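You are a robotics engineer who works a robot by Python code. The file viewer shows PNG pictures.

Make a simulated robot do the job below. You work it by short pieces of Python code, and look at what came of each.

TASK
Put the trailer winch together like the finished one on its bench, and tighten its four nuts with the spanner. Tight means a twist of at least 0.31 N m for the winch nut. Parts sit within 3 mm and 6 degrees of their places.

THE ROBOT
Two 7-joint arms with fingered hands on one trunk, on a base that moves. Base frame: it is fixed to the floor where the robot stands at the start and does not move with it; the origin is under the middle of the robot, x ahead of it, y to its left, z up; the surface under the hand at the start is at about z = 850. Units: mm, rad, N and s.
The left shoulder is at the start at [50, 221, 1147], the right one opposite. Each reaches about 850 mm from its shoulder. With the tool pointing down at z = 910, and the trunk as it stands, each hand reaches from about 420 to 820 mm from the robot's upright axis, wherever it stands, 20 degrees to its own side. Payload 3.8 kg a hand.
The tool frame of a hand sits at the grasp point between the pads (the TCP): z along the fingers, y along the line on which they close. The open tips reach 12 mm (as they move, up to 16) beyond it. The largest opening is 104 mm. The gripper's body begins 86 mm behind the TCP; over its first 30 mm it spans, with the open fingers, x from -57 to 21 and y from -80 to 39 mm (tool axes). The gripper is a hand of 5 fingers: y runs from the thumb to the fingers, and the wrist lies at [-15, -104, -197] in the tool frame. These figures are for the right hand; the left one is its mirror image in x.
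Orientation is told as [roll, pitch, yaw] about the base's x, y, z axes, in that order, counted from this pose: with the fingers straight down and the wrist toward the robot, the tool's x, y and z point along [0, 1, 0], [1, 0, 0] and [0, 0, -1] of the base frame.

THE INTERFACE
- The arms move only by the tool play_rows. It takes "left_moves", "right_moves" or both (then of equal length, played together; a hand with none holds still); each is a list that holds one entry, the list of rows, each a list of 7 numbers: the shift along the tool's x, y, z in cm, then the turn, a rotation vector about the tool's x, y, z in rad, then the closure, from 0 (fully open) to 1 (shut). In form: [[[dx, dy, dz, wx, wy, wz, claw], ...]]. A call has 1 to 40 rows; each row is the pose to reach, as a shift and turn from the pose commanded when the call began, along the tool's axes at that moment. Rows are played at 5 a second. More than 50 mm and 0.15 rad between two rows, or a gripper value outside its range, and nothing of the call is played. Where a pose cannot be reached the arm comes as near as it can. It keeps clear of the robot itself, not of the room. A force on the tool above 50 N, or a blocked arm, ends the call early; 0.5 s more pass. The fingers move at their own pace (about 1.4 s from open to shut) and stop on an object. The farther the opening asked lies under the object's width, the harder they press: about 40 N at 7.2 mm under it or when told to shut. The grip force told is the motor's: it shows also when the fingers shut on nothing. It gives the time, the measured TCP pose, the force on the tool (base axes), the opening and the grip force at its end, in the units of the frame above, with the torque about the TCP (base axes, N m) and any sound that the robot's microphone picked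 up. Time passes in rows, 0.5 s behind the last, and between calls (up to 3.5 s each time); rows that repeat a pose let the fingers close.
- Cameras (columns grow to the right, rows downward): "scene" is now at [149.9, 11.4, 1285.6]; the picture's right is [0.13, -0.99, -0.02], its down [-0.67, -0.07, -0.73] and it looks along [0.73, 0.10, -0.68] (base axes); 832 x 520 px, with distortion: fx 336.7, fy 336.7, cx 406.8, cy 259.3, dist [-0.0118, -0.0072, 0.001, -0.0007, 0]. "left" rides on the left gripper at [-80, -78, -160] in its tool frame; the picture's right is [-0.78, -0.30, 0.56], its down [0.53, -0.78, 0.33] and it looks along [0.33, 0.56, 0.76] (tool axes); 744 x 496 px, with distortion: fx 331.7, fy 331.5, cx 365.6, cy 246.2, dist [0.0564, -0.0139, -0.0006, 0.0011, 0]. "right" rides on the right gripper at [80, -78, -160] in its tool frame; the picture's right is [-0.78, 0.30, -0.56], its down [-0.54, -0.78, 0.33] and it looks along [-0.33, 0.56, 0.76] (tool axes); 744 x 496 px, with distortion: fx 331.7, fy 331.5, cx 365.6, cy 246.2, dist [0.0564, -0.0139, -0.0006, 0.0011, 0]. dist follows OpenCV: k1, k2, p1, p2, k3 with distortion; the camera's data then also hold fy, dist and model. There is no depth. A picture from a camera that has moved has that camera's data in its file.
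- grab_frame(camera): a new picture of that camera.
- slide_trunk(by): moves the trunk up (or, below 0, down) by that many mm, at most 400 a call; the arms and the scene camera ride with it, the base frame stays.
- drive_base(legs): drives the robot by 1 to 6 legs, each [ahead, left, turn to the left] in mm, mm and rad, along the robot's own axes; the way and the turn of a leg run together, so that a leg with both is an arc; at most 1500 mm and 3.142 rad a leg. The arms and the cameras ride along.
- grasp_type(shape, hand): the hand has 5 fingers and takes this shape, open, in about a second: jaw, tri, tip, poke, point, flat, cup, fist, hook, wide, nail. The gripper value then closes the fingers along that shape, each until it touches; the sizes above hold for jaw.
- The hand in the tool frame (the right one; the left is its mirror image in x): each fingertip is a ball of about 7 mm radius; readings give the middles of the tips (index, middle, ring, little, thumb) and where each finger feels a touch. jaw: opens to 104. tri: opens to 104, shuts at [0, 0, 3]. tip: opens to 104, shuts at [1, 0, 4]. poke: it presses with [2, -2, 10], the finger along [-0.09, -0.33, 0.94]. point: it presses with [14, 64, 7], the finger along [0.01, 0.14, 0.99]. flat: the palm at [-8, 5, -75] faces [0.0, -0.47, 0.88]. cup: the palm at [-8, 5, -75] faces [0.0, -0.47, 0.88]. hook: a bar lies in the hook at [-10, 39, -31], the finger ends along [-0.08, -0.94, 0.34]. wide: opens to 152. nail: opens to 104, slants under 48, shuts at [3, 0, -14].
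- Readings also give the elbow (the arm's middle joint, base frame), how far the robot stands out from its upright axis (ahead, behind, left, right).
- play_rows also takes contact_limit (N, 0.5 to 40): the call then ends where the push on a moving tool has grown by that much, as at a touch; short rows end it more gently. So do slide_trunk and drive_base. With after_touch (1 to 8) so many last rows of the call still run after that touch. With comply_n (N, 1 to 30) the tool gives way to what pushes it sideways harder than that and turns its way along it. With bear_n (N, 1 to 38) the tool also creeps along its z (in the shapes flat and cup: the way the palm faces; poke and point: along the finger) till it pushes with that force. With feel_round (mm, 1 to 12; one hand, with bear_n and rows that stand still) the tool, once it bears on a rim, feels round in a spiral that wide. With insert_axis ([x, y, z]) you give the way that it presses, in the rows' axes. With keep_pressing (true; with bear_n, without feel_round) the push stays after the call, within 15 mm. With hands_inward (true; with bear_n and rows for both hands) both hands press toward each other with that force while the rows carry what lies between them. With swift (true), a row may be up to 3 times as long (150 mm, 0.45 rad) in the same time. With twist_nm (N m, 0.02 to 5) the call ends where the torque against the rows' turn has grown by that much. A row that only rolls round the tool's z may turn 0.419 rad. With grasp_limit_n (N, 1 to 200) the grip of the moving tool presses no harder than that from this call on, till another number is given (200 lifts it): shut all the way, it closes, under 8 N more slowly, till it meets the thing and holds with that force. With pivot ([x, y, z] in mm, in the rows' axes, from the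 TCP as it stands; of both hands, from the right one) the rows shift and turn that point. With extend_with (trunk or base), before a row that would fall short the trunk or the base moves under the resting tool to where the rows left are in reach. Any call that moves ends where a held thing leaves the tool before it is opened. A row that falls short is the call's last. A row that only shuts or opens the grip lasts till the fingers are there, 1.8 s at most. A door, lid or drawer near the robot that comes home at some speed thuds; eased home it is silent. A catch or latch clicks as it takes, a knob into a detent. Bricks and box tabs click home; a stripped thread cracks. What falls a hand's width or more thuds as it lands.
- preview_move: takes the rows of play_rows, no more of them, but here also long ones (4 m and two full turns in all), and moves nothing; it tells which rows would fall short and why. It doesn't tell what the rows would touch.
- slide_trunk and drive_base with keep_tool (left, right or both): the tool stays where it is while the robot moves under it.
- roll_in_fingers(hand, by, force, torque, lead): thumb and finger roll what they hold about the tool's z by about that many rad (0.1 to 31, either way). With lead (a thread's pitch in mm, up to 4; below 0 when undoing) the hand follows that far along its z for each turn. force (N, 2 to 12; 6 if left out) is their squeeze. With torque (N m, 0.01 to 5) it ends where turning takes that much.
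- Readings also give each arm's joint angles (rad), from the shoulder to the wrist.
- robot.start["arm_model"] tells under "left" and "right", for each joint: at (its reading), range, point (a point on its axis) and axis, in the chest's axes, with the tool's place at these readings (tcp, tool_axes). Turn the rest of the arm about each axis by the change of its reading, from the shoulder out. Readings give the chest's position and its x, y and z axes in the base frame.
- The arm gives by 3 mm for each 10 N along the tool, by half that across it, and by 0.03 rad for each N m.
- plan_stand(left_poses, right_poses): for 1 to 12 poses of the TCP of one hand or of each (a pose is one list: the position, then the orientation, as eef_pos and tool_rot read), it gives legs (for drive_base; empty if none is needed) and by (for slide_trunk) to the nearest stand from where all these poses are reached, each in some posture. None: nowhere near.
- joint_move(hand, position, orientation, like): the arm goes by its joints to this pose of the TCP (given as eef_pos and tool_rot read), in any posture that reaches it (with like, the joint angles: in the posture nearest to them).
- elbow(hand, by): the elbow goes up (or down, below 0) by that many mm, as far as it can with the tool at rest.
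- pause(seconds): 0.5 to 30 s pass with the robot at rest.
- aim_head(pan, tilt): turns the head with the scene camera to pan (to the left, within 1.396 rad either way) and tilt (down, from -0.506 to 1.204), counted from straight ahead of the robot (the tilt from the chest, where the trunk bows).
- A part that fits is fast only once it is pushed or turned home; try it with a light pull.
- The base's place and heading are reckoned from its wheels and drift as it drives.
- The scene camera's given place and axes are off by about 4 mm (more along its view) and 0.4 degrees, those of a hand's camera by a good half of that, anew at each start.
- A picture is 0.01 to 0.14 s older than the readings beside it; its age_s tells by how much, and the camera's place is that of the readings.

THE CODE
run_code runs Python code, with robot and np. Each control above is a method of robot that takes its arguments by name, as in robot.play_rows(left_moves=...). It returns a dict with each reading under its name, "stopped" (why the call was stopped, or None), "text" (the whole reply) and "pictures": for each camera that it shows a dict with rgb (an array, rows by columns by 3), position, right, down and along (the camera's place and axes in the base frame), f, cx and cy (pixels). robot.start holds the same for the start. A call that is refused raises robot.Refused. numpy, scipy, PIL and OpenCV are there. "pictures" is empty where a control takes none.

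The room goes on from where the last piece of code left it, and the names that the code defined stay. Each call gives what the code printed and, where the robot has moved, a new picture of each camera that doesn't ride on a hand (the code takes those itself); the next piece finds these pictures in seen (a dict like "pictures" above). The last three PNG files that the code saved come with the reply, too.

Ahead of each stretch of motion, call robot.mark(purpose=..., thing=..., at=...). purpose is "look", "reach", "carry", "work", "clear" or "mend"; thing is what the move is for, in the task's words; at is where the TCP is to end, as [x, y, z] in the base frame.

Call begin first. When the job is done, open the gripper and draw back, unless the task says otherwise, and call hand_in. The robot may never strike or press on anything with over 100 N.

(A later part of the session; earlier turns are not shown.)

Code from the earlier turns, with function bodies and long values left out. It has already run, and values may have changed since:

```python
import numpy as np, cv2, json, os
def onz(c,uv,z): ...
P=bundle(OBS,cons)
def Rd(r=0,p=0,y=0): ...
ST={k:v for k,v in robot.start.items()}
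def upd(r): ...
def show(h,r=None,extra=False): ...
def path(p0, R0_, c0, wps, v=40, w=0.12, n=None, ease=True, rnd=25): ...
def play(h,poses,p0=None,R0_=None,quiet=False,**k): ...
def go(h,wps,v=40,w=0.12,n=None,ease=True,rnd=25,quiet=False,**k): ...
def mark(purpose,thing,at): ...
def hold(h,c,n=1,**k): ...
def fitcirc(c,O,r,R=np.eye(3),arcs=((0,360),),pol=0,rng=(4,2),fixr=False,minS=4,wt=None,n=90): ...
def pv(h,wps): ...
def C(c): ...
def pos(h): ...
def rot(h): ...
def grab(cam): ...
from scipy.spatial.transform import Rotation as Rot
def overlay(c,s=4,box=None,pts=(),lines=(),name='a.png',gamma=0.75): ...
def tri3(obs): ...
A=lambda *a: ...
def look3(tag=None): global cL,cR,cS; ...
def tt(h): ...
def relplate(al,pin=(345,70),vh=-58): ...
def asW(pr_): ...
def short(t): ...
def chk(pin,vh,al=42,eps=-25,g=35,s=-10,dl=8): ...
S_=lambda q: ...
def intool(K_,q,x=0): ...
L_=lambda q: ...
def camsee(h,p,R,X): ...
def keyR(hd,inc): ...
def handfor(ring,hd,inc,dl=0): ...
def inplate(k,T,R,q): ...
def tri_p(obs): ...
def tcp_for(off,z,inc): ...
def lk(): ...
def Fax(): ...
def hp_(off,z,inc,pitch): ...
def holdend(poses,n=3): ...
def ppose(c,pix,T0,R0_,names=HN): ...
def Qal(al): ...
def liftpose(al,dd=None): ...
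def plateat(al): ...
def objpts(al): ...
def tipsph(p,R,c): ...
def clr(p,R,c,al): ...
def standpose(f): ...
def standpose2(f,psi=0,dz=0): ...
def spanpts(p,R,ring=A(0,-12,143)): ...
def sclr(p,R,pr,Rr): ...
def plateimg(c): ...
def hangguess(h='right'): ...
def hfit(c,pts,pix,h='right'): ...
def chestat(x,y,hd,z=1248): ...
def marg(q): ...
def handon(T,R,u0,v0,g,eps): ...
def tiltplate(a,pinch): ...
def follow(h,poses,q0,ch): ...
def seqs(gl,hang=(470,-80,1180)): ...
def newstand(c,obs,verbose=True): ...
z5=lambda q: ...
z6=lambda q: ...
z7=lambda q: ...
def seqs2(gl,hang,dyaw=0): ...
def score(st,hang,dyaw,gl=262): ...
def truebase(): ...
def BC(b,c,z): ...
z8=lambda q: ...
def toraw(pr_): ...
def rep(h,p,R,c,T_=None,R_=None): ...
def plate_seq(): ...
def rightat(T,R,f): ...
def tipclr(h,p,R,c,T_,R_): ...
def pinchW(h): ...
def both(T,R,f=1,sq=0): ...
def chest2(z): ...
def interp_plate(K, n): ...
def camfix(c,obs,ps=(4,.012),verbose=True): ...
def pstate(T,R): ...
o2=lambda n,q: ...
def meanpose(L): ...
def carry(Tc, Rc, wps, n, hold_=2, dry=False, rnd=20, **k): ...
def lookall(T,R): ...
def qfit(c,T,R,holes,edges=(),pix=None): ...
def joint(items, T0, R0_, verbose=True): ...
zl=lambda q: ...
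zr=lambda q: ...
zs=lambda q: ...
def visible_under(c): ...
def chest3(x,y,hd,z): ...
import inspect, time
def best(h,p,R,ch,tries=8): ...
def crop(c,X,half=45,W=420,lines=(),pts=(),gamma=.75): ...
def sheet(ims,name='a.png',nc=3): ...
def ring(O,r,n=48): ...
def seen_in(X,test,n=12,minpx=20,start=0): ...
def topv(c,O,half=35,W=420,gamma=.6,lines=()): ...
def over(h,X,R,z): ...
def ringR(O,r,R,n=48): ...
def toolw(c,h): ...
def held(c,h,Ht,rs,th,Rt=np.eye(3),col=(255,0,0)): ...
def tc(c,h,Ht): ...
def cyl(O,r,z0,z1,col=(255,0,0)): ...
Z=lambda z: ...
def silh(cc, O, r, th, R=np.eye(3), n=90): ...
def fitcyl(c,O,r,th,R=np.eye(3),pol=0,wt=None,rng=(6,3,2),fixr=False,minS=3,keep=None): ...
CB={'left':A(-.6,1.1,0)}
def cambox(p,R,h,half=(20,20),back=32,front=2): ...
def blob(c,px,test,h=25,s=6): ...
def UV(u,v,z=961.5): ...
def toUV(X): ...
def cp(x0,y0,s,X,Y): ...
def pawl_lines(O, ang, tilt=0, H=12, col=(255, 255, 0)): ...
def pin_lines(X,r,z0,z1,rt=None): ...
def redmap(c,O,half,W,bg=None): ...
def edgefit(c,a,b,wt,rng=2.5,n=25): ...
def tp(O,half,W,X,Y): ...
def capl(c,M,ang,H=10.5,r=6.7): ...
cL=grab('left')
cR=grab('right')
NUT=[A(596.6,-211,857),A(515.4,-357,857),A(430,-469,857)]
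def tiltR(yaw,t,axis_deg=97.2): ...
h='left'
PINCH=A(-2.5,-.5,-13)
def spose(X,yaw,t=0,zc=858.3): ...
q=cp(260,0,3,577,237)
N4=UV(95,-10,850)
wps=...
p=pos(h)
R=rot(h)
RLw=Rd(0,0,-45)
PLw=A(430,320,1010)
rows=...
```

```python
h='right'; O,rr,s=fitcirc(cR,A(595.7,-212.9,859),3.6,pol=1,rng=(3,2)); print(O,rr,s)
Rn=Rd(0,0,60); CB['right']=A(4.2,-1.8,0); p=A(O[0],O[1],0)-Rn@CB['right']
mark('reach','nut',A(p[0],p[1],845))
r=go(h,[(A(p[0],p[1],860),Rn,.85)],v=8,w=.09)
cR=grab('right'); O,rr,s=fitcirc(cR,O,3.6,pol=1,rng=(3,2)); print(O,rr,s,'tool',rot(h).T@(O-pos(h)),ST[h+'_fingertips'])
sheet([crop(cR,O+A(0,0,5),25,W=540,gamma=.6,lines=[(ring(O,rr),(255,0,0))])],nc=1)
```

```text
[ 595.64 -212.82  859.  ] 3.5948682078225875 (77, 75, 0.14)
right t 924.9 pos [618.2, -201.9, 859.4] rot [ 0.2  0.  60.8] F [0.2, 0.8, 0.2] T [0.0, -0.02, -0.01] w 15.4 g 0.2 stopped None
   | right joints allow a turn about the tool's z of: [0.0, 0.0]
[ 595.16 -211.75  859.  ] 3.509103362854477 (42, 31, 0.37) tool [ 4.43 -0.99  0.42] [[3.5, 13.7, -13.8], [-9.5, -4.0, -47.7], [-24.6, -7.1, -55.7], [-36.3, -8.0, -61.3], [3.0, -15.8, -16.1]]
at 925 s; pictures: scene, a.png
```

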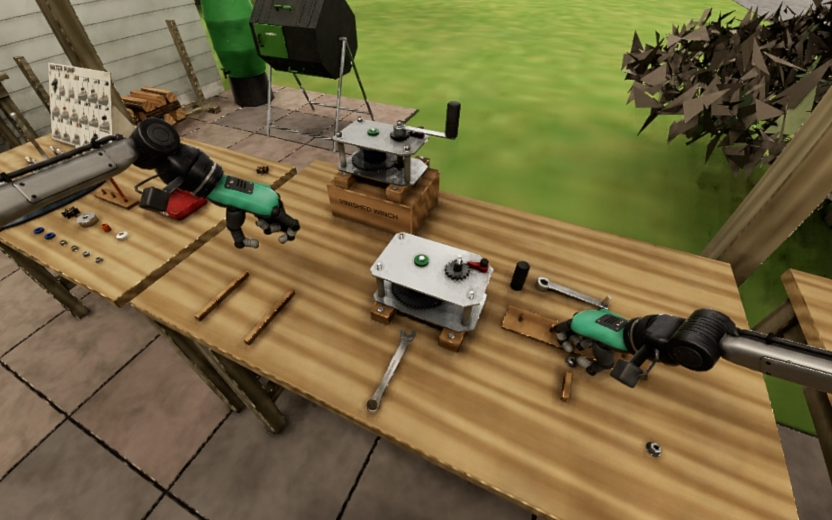

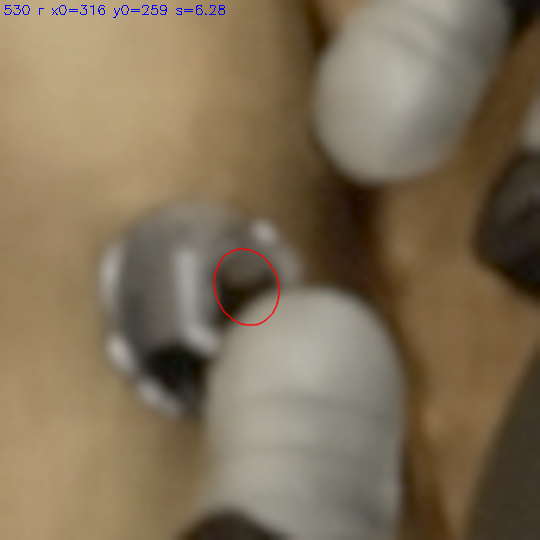

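```python
p=pos(h)+Rn@A(.2,.5,0)
r=play(h,[(A(p[0],p[1],z),Rn,.85) for z in (855,851,848,846,845)],contact_limit=2.5)
r=hold(h,1,5,grasp_limit_n=7); print(ST[h+'_fingertips'],pos(h))
c0=grab(h); p_,R=toolw(c0,h)
def hexl(O,R,ang,af=13): a=np.radians(ang+30+60*np.arange(7)); return O+af/1.732*(np.cos(a)[:,None]*R[:,0]+np.sin(a)[:,None]*R[:,1])
def nutl(Ob,R=np.eye(3),ang=0):
    # Ob: bottom centre, R[:,2] up
    return [(ringR(Ob+1*R[:,2],10.5,R),(255,0,0)),(hexl(Ob+9*R[:,2],R,ang),(255,255,0)),(hexl(Ob+2*R[:,2],R,ang),(0,255,255)),(ringR(Ob+9*R[:,2],3.6,R),(255,255,0))]
Xn=p_+R@A(4.2,-1.3,0); Xn[2]=850
sheet([crop(c0,Xn+A(0,0,5),20,W=540,gamma=.6,lines=nutl(Xn,np.eye(3),0)),crop(c0,Xn+A(0,0,5),20,W=540,gamma=.6)],nc=2)
```

```text
right t 926.2 pos [618.6, -200.5, 849.7] rot [-0.2 -0.1 60.7] F [0.8, 0.7, 0.6] T [0.0, 0.01, -0.02] w 14.8 g 0.1 stopped stopped in row 4 (right hand): the force on the tool changed by as much as was asked; the commanded pose now lies on the row's line, as far along as the tool got
   | right joints allow a turn about the tool's z of: [0.0, 0.0]
   | stopped in row 4 (right hand): the force on the tool changed by as much as was asked; the commanded pose now lies on the row's line, as far along as the tool got
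right t 927.9 pos [618.4, -200.5, 849.8] rot [-0.2 -0.1 60.8] F [0.1, 0.4, -0.8] T [0.03, 0.03, 0.01] w 8.7 g 7.6 stopped None
   | left_mean force: [0.08, -0.11, -0.01]
   | right_mean force: [0.04, 0.14, 0.14]
   | right_touch: [[3.5, 6.1, -8.5], -, -, -, [4.5, -9.7, -7.8]]
   | right joints allow a turn about the tool's z of: [0.0, 0.0]
[[3.6, 11.6, -13.2], [-7.9, -4.1, -55.6], [-25.5, -6.8, -63.2], [-36.0, -7.1, -69.1], [3.1, -14.1, -15.1]] [ 599.71 -211.71  849.8 ]
at 928 s; pictures: scene, a.png
```

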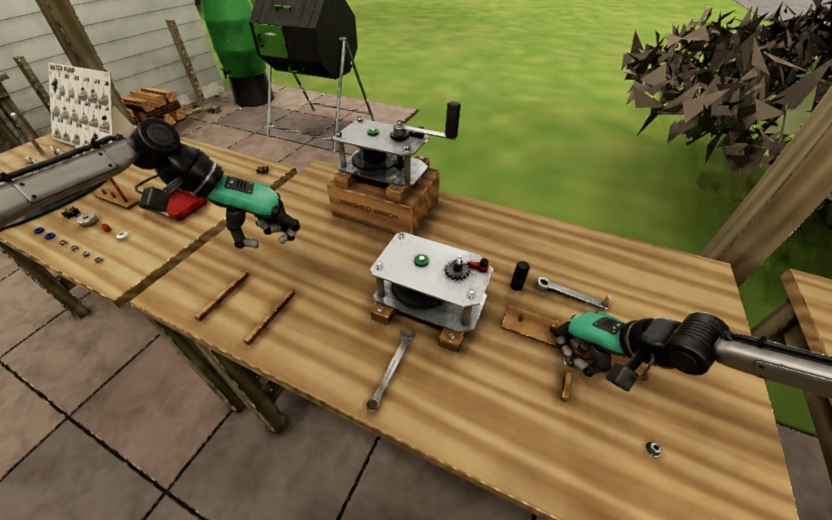

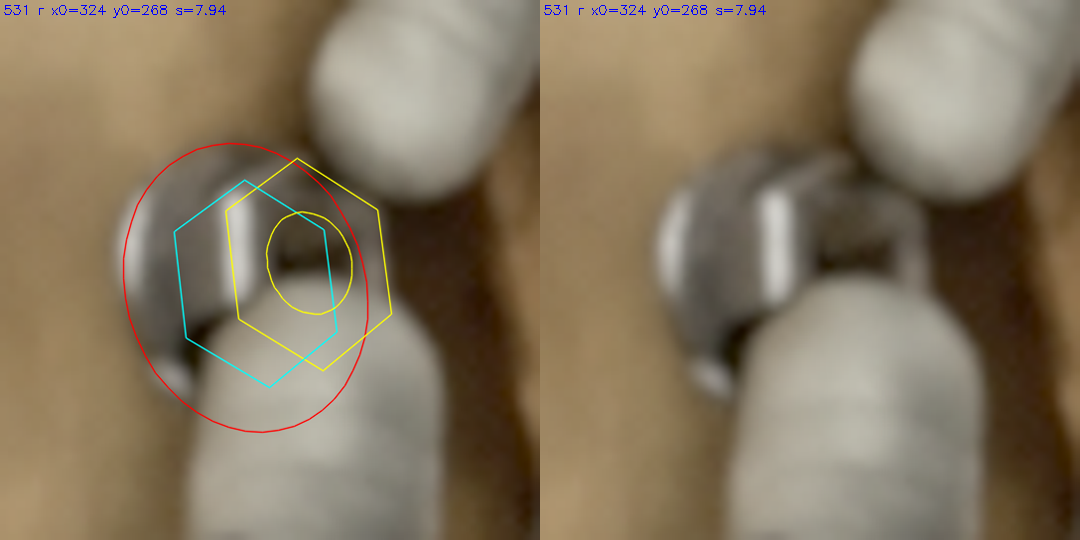

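```python
p=pos(h); R=rot(h); q=p+A(-3.5,0,0)
r=play(h,[(p+A(-2,0,0),R,1),(q,R,1),(q,R,1),(q,R,.87),(q,R,.87)],quiet=True)
p=pos(h)
r=play(h,[(A(p[0],p[1],z),R,.87) for z in (847.5,846,845,844.5)],contact_limit=2.5)
r=hold(h,1,5,grasp_limit_n=7); print(ST[h+'_fingertips'],pos(h))
c0=grab(h); p_,R=toolw(c0,h); Xn=p_+R@A(4.2,-1.3,0); Xn[2]=850
sheet([crop(c0,Xn+A(0,0,5),20,W=540,gamma=.6,lines=nutl(Xn,np.eye(3),0)),crop(c0,Xn+A(0,0,5),20,W=540,gamma=.6)],nc=2)
```

```text
right t 930.7 pos [613.9, -200.1, 845.4] rot [-0.2 -0.1 60.8] F [-0.8, -1.3, 0.8] T [0.04, -0.04, 0.04] w 14.0 g 0.0 stopped None
   | right_touch: [[-0.3, 33.3, -13.7], -, -, -, -]
   | right joints allow a turn about the tool's z of: [0.0, 0.0]
right t 932.2 pos [613.9, -200.2, 845.1] rot [-0.2 -0.1 60.8] F [-0.4, 0.3, 1.0] T [0.0, -0.02, 0.02] w 10.8 g 2.7 stopped None
   | left_mean force: [-0.21, 0.02, -0.06]
   | right_mean force: [-0.42, 0.08, 1.24]
   | right_touch: [[1.3, 6.3, -11.7], -, -, -, [4.0, -6.6, -14.4]]
   | right joints allow a turn about the tool's z of: [0.0, 0.0]
[[3.0, 11.7, -14.4], [-8.1, -4.3, -56.3], [-25.8, -6.9, -62.7], [-35.4, -7.1, -68.1], [3.0, -13.0, -15.1]] [ 595.21 -211.35  845.1 ]
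at 932 s; pictures: scene, a.png
```

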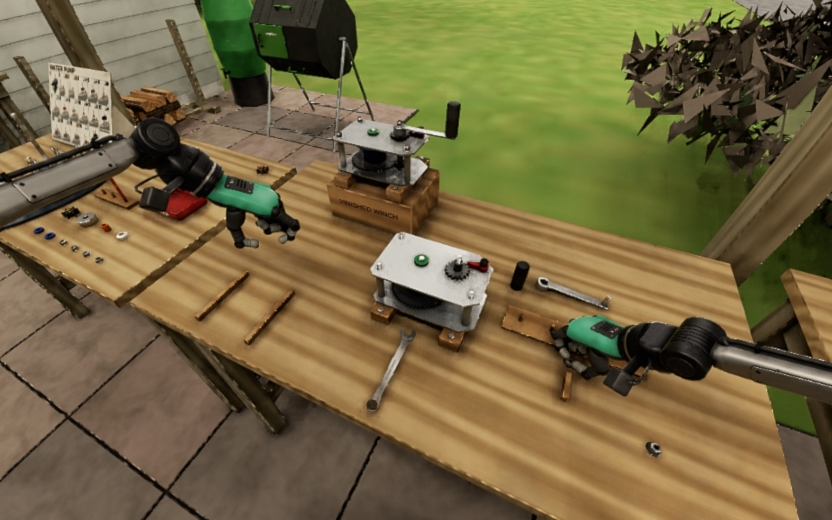

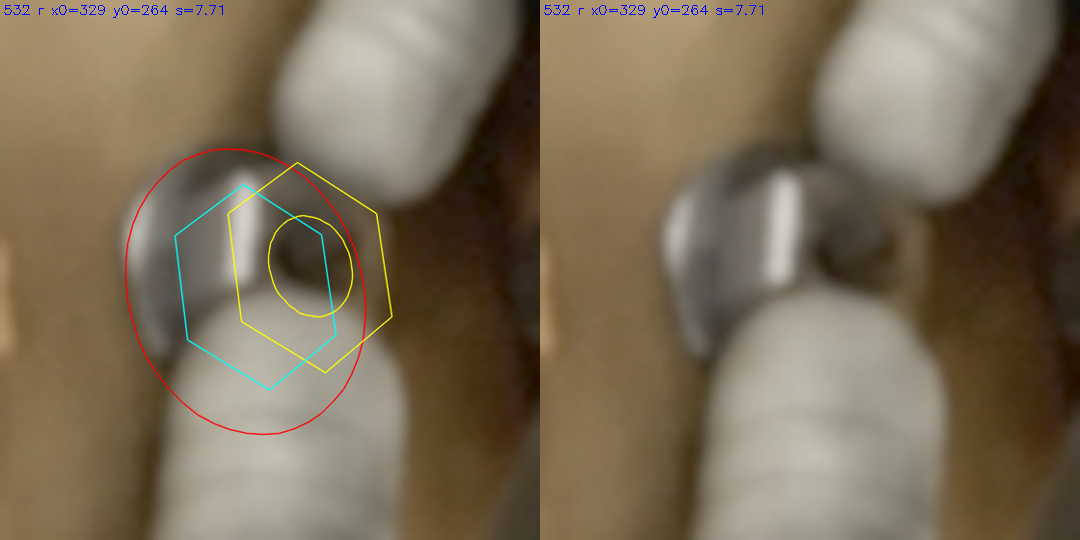

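```python
r=hold(h,1,3,grasp_limit_n=7)
Rb=Rd(0,0,55); ST_=P['BL_top']; Hn=A(3,-.5,0); tgt=A(ST_[0],ST_[1]-2,0)-Rb@Hn; tgt[2]=995
p=pos(h); R=rot(h)
wps=[(p+A(-5,5,110),None,1),(A(590,-100,1030),None,1),(A(600,90,1035),Rb,1),(tgt+A(-2,-8,12),Rb,1),(tgt,Rb,1)]
print(short(pv(h,[(w[0],w[1] if w[1] is not None else R) for w in wps]+[(tgt-A(0,0,40),Rb)])))
if ST[h+'_gripper_force']>5:
    mark('carry','nut',tgt-A(0,0,28))
    rows=[(p+A(0,0,dz),R,1) for dz in (3,9,17)]+path(p+A(0,0,17),R,1,wps,v=34,rnd=30)
    r=play(h,rows); print(tt(h),pos(h))
    look3(); sheet([crop(cR,ST_+A(0,0,20),28,W=500,gamma=.6),crop(cL,ST_+A(0,0,20),35,W=500,gamma=.6),crop(cS,ST_+A(0,0,20),45,W=500)]); overlay(C(cR),1,name='b.png')
```

```text
right t 932.9 pos [613.9, -200.1, 845.1] rot [-0.2 -0.1 60.8] F [-0.4, 0.8, 1.0] T [0.04, -0.01, 0.02] w 10.7 g 3.8 stopped None
   | left_mean force: [-0.1, 0.09, 0.16]
   | right_mean force: [-0.49, -0.05, 0.75]
   | right_touch: [[2.0, 6.9, -13.1], -, -, -, [4.2, -6.9, -13.8]]
   | right joints allow a turn about the tool's z of: [0.0, 0.0]
every row is in reach
at 933 s; pictures: scene
```

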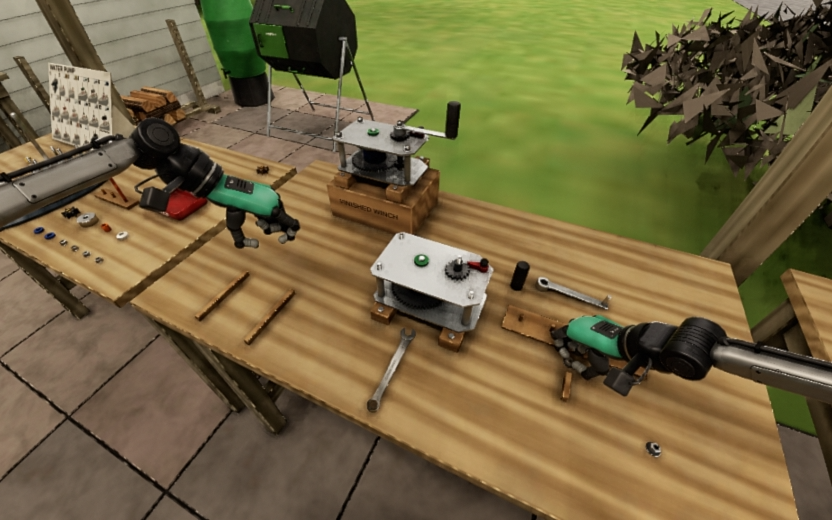

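```python
mark('carry','nut',tgt-A(0,0,28))
rows=[(p+A(0,0,dz),R,1) for dz in (0,3,9,17)]+path(p+A(0,0,17),R,1,wps,v=34,rnd=30)
r=play(h,rows,grasp_limit_n=8); print(tt(h),pos(h))
look3(); sheet([crop(cR,ST_+A(0,0,20),28,W=500,gamma=.6),crop(cL,ST_+A(0,0,20),35,W=500,gamma=.6),crop(cS,ST_+A(0,0,20),45,W=500)]); overlay(C(cR),1,name='b.png')
```

```text
right t 937.6 pos [632.5, 175.6, 994.6] rot [ 0.2  0.2 56. ] F [0.3, -0.6, -0.7] T [0.03, -0.02, -0.01] w 8.2 g 3.1 stopped None
   | right_touch: [[2.1, 5.8, -6.8], -, -, -, [0.7, -7.5, -8.5]]
   | right joints allow a turn about the tool's z of: [1.047, -0.698]
[2.1, 5.8, -6.8] None [0.7, -7.5, -8.5] [619.17 164.15 994.6 ]
at 938 s; pictures: scene, a.png, b.png
```

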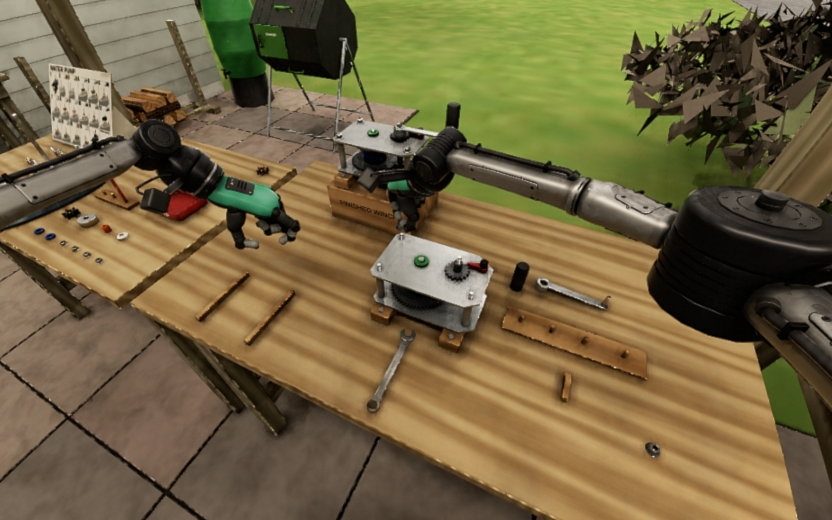

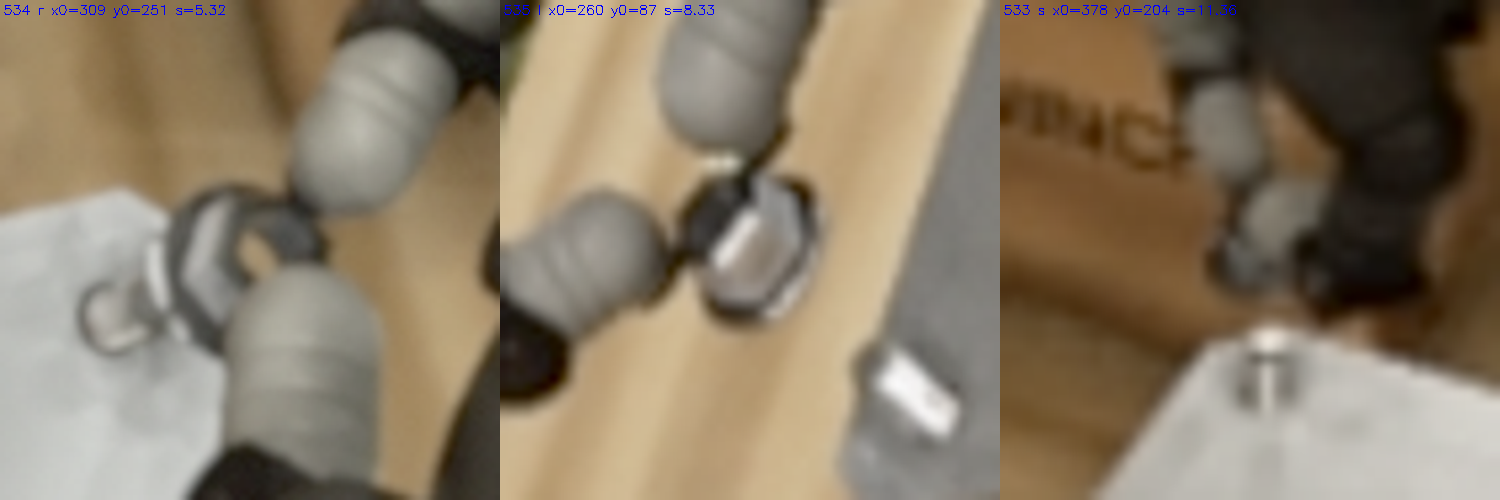

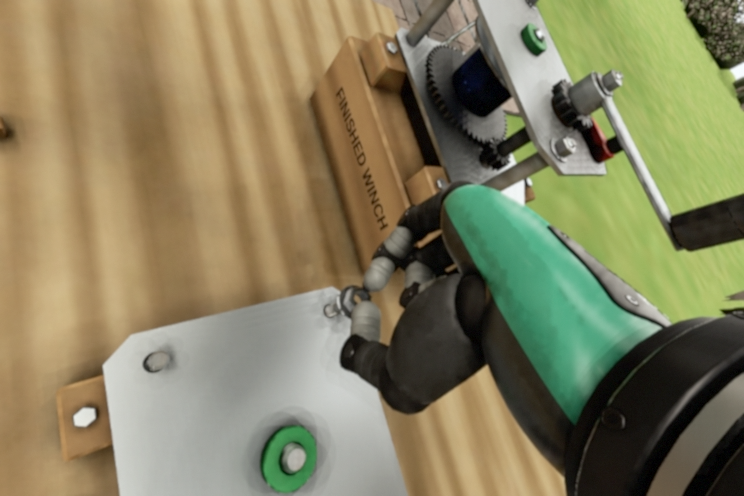

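```python
p_,R=toolw(cR,h)
def nutpose(x): 
    Rt=R@Rot.from_euler('xy',x[3:5],degrees=True).as_matrix()@np.diag([1,-1,-1.]); return p_+R@A(*x[:3]),Rt,x[5]
def shown(x,cams,half=(20,26,30),extra=[]):
    Ob,Rt,ang=nutpose(x); L=nutl(Ob,Rt,ang)+extra
    sheet([crop(k,Ob-A(0,0,8),hf,W=480,gamma=.6,lines=L) for k,hf in zip(cams,half)]+[crop(k,Ob-A(0,0,8),hf,W=480,gamma=.6) for k,hf in zip(cams,half)],nc=len(cams))
shown([4,-1,0,0,0,30],(cR,cL,cS),half=(24,34,36),extra=pin_lines(ST_,4,961.5,974.2,3))
```

```text
at 938 s; pictures: a.png
```

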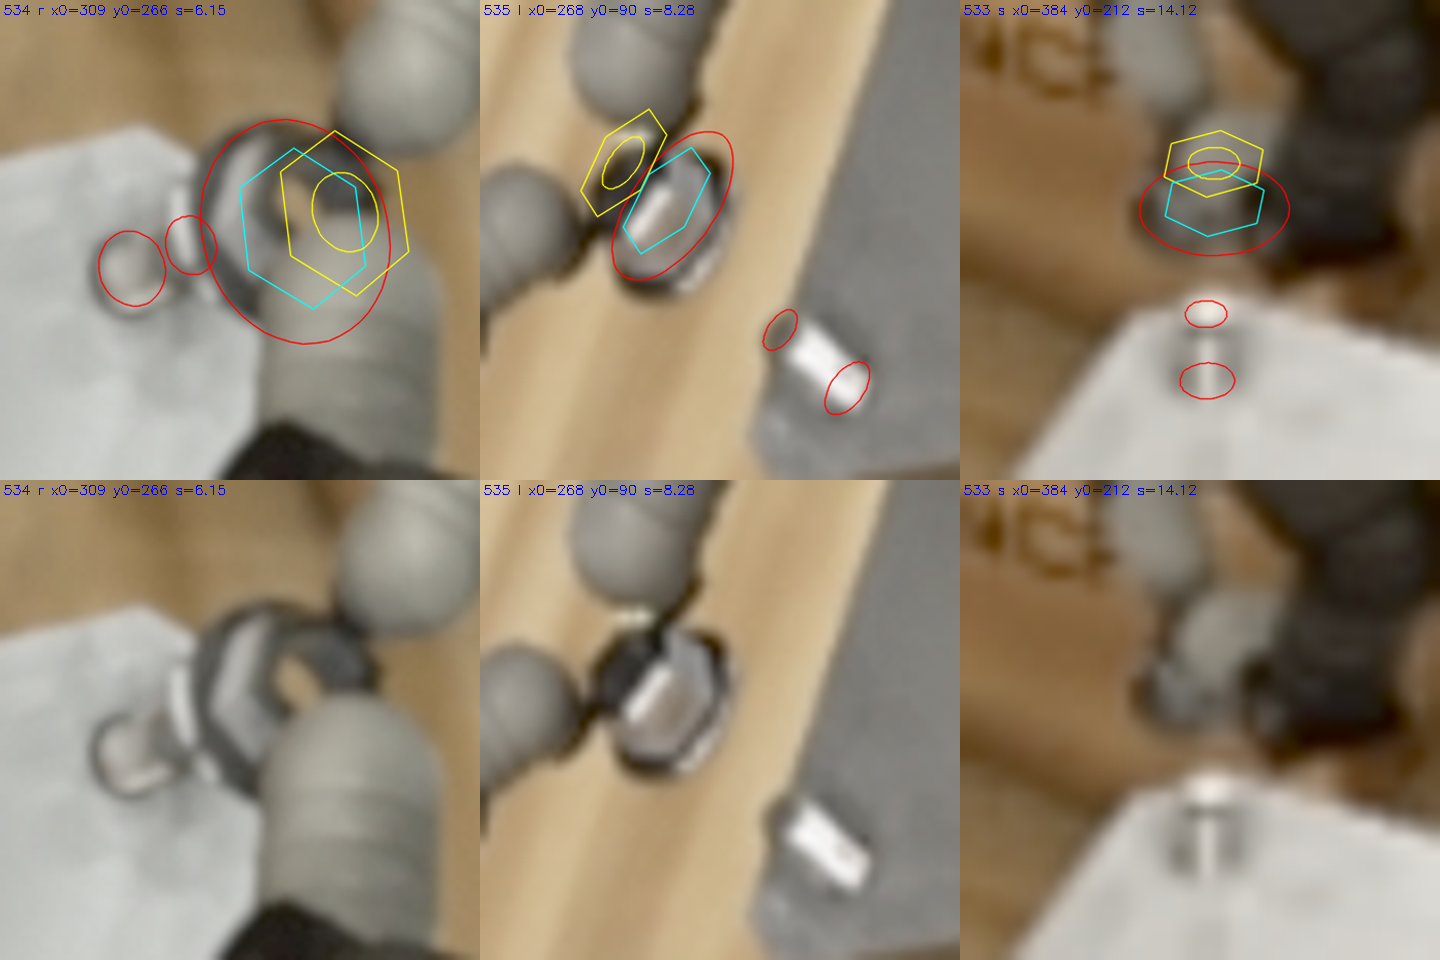

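```python
Tt=tri3([(C(cR),cp(309,266,6.15,310,207)),(C(cL),cp(268,90,8.28,148,199))]); Tb=tri3([(C(cR),cp(309,266,6.15,275,228)),(C(cL),cp(268,90,8.28,193,226))])
print(Tt,Tb,R.T@(Tt[0]-p_),R.T@(Tb[0]-p_))
v=R.T@(Tb[0]-Tt[0]); print(v,np.degrees(np.arctan2(v[0],v[2])),np.degrees(np.arctan2(v[1],v[2])))
b=R.T@(Tb[0]-p_)
shown([b[0]-.2,b[1],b[2]+1,-3,-15,10],(cR,cL,cS),half=(24,34,36),extra=pin_lines(ST_,4,961.5,974.2,3))
```

```text
(array([ 615.25,  167.74, 1000.19]), [1.3, 1.3]) (array([615.01, 166.88, 993.76]), [1.0, 1.0]) [ 5.29  0.7  -5.58] [ 4.97 -0.13  0.86]
[-0.32 -0.82  6.44] -2.8859995955366124 -7.294739659247466
at 938 s; pictures: a.png
```

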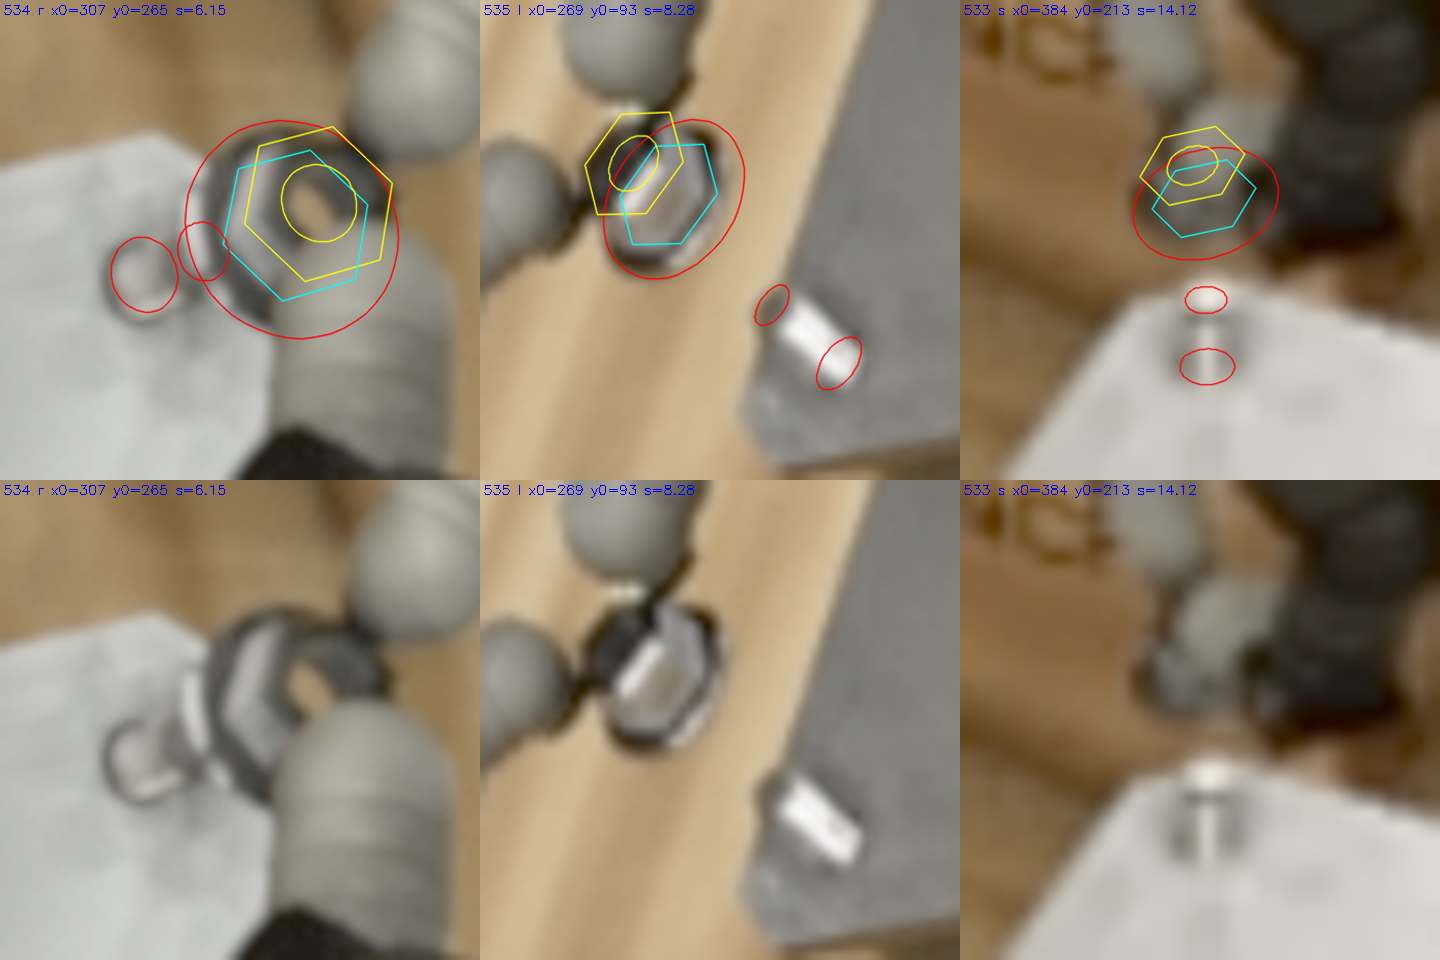

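```python
p=pos(h); t2=p+A(1.2,.6,0)
r=play(h,[(A(t2[0],t2[1],z),Rb,1) for z in (989,984,980,978,976.5,975,973.5,972,970.5)],contact_limit=1.5); print(pos(h),tt(h))
look3(); p_,R=toolw(cR,h)
def shownW(Ob,cams,half=(22,30,36),ang=0,extra=[]):
    L=nutl(Ob,np.eye(3),ang)+extra
    sheet([crop(k,Ob,hf,W=480,gamma=.6,lines=L) for k,hf in zip(cams,half)]+[crop(k,Ob,hf,W=480,gamma=.6) for k,hf in zip(cams,half)],nc=len(cams))
shownW(ST_-A(0,0,1),(cR,cL,cS),extra=pin_lines(ST_,4,961.5,961.5))
```

```text
right t 939.9 pos [633.7, 176.0, 970.8] rot [-0.6 -0.3 56.1] F [0.0, 0.1, 0.0] T [0.01, 0.0, 0.01] w 8.5 g 3.0 stopped None
   | right_touch: [[2.2, 6.4, -8.1], -, -, -, [1.2, -7.0, -8.1]]
   | right joints allow a turn about the tool's z of: [1.047, -0.698]
[620.38 164.53 970.8 ] [2.2, 6.4, -8.1] None [1.2, -7.0, -8.1]
at 940 s; pictures: scene, a.png
```

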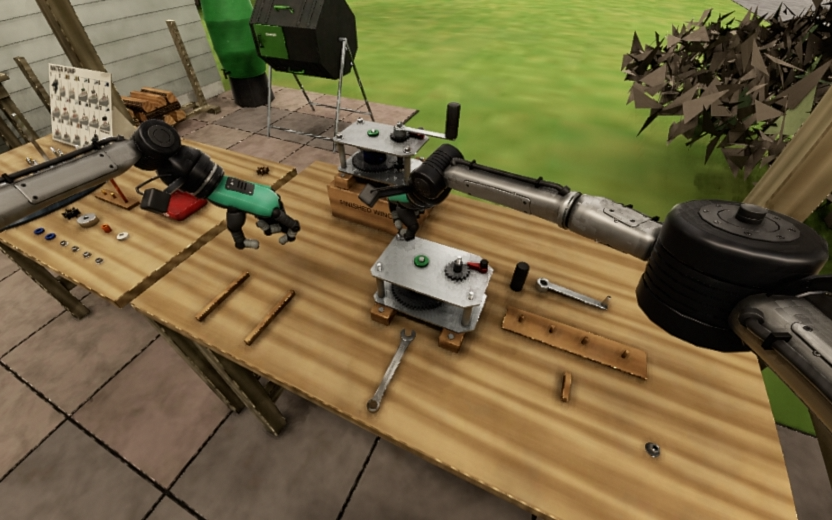

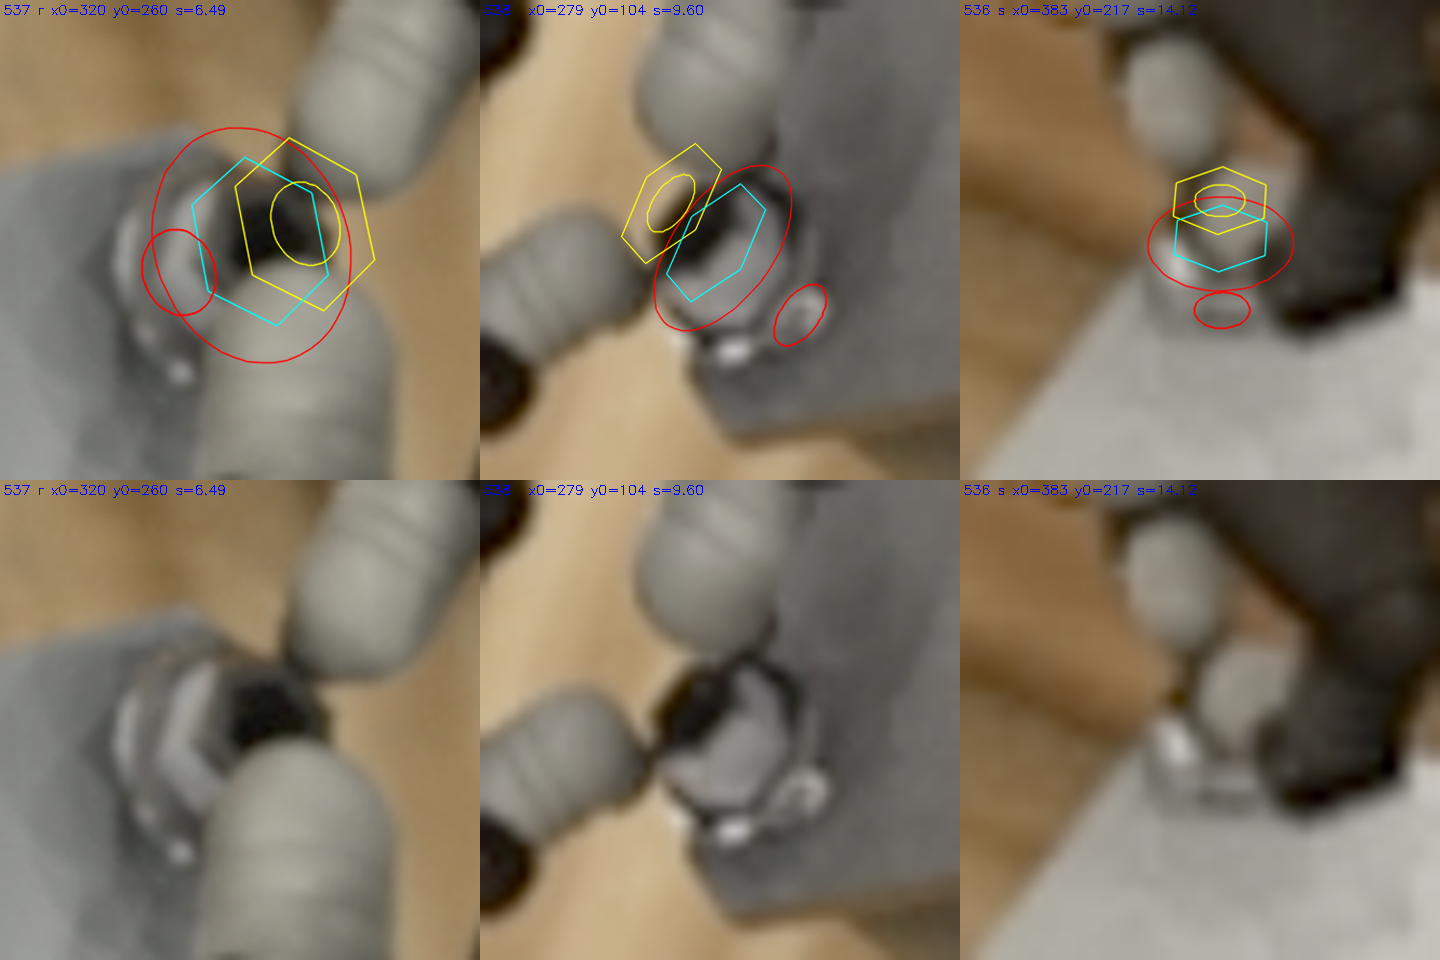

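```python
p=pos(h)
r=play(h,[(p-A(0,0,dz),Rb,1) for dz in (1.5,3,4.5,6,7.5,9,10.5,12)],contact_limit=2); print(pos(h),tt(h))
look3(); shownW(ST_-A(0,0,8),(cR,cL,cS),extra=pin_lines(ST_,4,961.5,961.5))
```

```text
right t 941.0 pos [633.7, 175.6, 968.0] rot [ 0.2  0.1 55.5] F [0.2, -0.2, 0.8] T [0.01, -0.01, 0.02] w 8.6 g 3.0 stopped stopped in row 3 (right hand): the force on the tool changed by as much as was asked; the commanded pose now lies on the row's line, as far along as the tool got
   | right_touch: [[1.9, 7.1, -7.4], -, -, -, [2.9, -6.7, -7.2]]
   | right joints allow a turn about the tool's z of: [1.047, -0.524]
   | stopped in row 3 (right hand): the force on the tool changed by as much as was asked; the commanded pose now lies on the row's line, as far along as the tool got
[620.37 164.13 968.  ] [1.9, 7.1, -7.4] None [2.9, -6.7, -7.2]
at 941 s; pictures: scene, a.png
```

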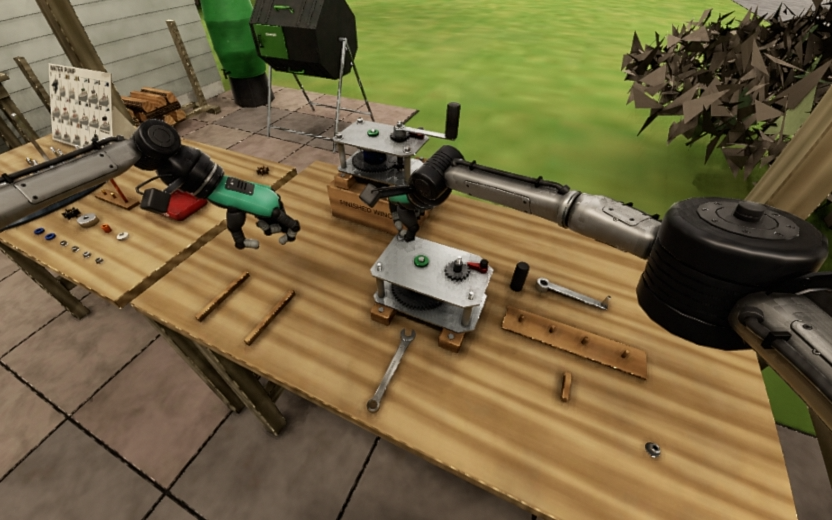

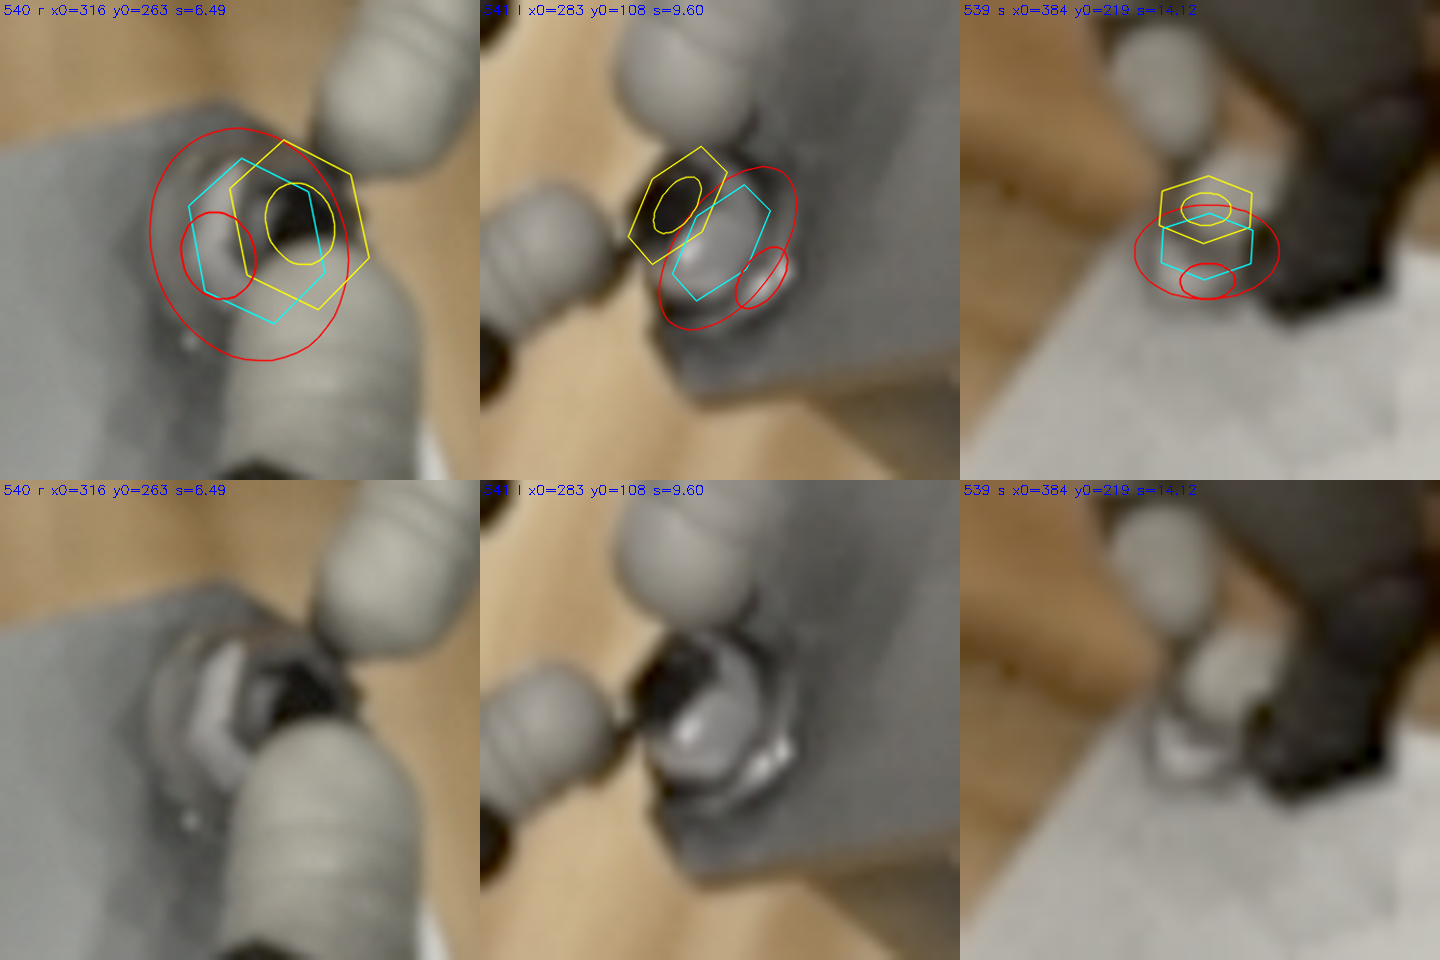

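```python
p=pos(h); q=p+Rb@A(-.3,.8,0); mark('work','nut',q-A(0,0,11))
r=play(h,[(p,Rb,.87),(q,Rb,.86),(q-A(0,0,3),Rb,.86),(q-A(0,0,5.5),Rb,.86),(q-A(0,0,6.3),Rb,.86)],contact_limit=2.5); print(pos(h))
look3(); shownW(ST_-A(0,0,8),(cR,cL,cS),extra=pin_lines(ST_,4,961.5,961.5))
r=upd(robot.roll_in_fingers(hand=h,by=8,force=5,lead=1.25)); show(h,r,True); print(pos(h))
look3(); Ob=ST_-A(0,0,9); sheet([crop(k,Ob,hf,W=480,gamma=.6,lines=nutl(Ob)) for k,hf in zip((cR,cL,cS),(22,30,36))],'b.png')
```

```text
right t 942.6 pos [634.6, 177.2, 961.9] rot [ 0.2 -0.1 56. ] F [0.2, -0.8, -0.1] T [-0.02, -0.01, -0.03] w 14.1 g 0.1 stopped None
   | right joints allow a turn about the tool's z of: [1.047, -0.524]
[621.29 165.72 961.9 ]
right t 971.0 pos [634.6, 176.6, 960.2] rot [ 0.2 -0.1 56. ] F [-0.1, 0.7, -0.2] T [-0.01, -0.02, 0.02] w 15.9 g 0.3 stopped None
   | left_mean force: [-0.02, 0.0, 0.02]
   | right_mean force: [-0.1, 0.2, 0.22]
   | fingers rolled: 7.976
   | strokes: 13
   tips [[6.4, 15.0, -13.3], [-9.2, -3.1, -49.8], [-24.9, -5.7, -57.5], [-36.1, -7.0, -64.2], [-0.6, -15.4, -16.2]] q [1.407, 0.093, -1.653, 0.927, 1.19, -0.778, 0.48]
[621.28 165.12 960.2 ]
at 971 s; pictures: scene, a.png, b.png
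```

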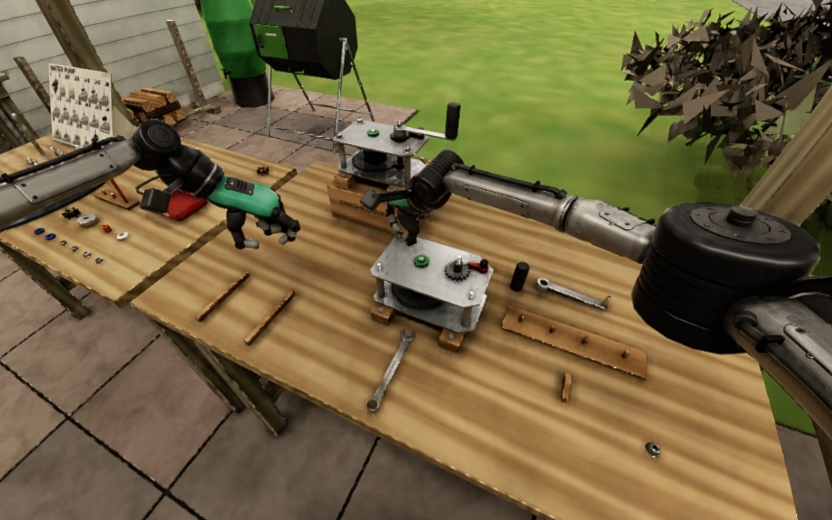

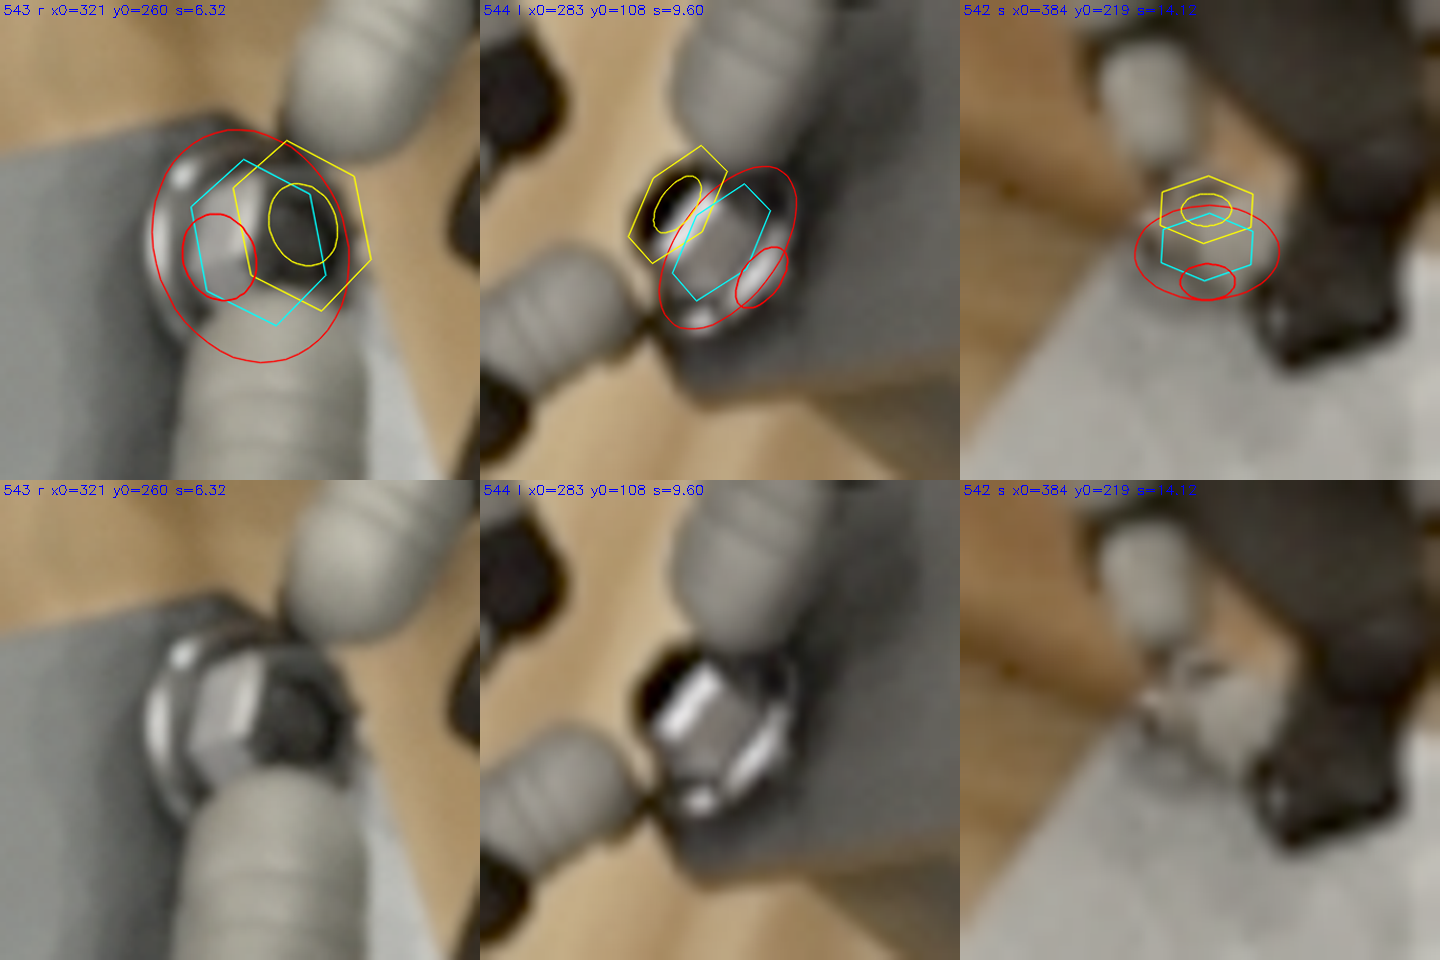

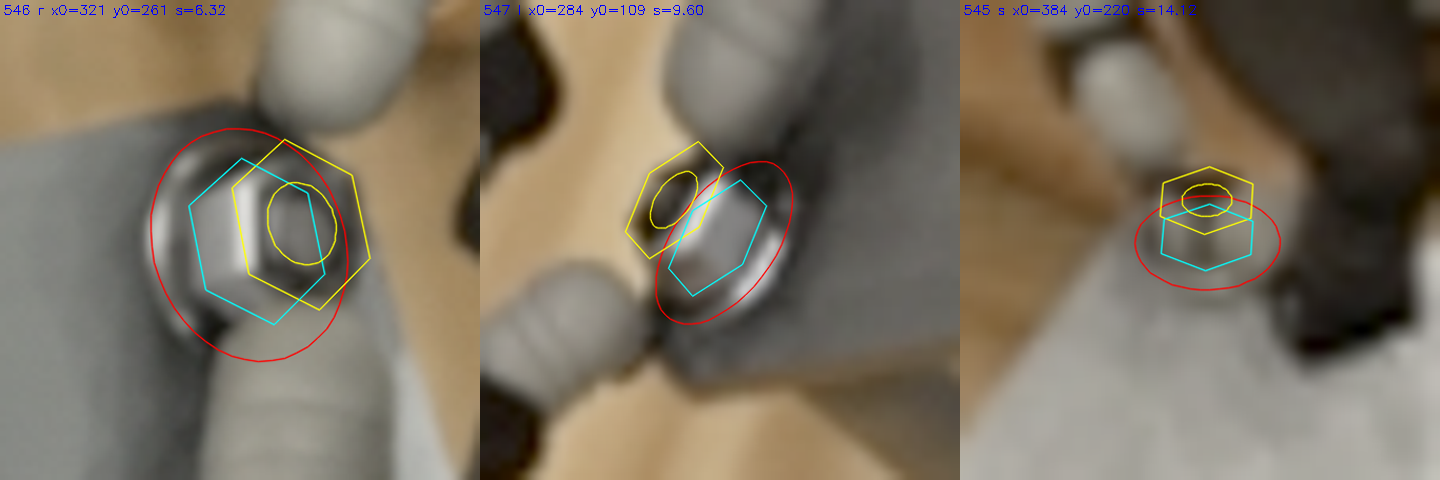

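```python
t0=time.time(); r=upd(robot.roll_in_fingers(hand=h,by=22,force=5,lead=1.25)); show(h,r,True); print(pos(h), time.time()-t0)
look3(); shownW(A(ST_[0],ST_[1],961.5),(cR,cL,cS),extra=pin_lines(ST_,3,974.2,974.2))
```

```text
right t 1032.2 pos [632.7, 177.0, 957.2] rot [ 0.2 -0.1 56. ] F [0.7, -0.8, 0.5] T [0.0, 0.02, 0.02] w 17.9 g 0.0 stopped None
   | left_mean force: [0.0, -0.07, 0.0]
   | right_mean force: [0.29, -0.31, -0.06]
   | fingers rolled: 19.757
   | strokes: 30
   tips [[3.1, 16.2, -13.8], [-7.8, -3.1, -44.7], [-25.4, -6.3, -53.4], [-36.1, -6.8, -60.4], [4.2, -16.9, -14.7]] q [1.4, 0.089, -1.653, 0.918, 1.187, -0.773, 0.478]
[619.39 165.54 957.2 ] 109.87719559669495
at 1032 s; pictures: scene, a.png
```

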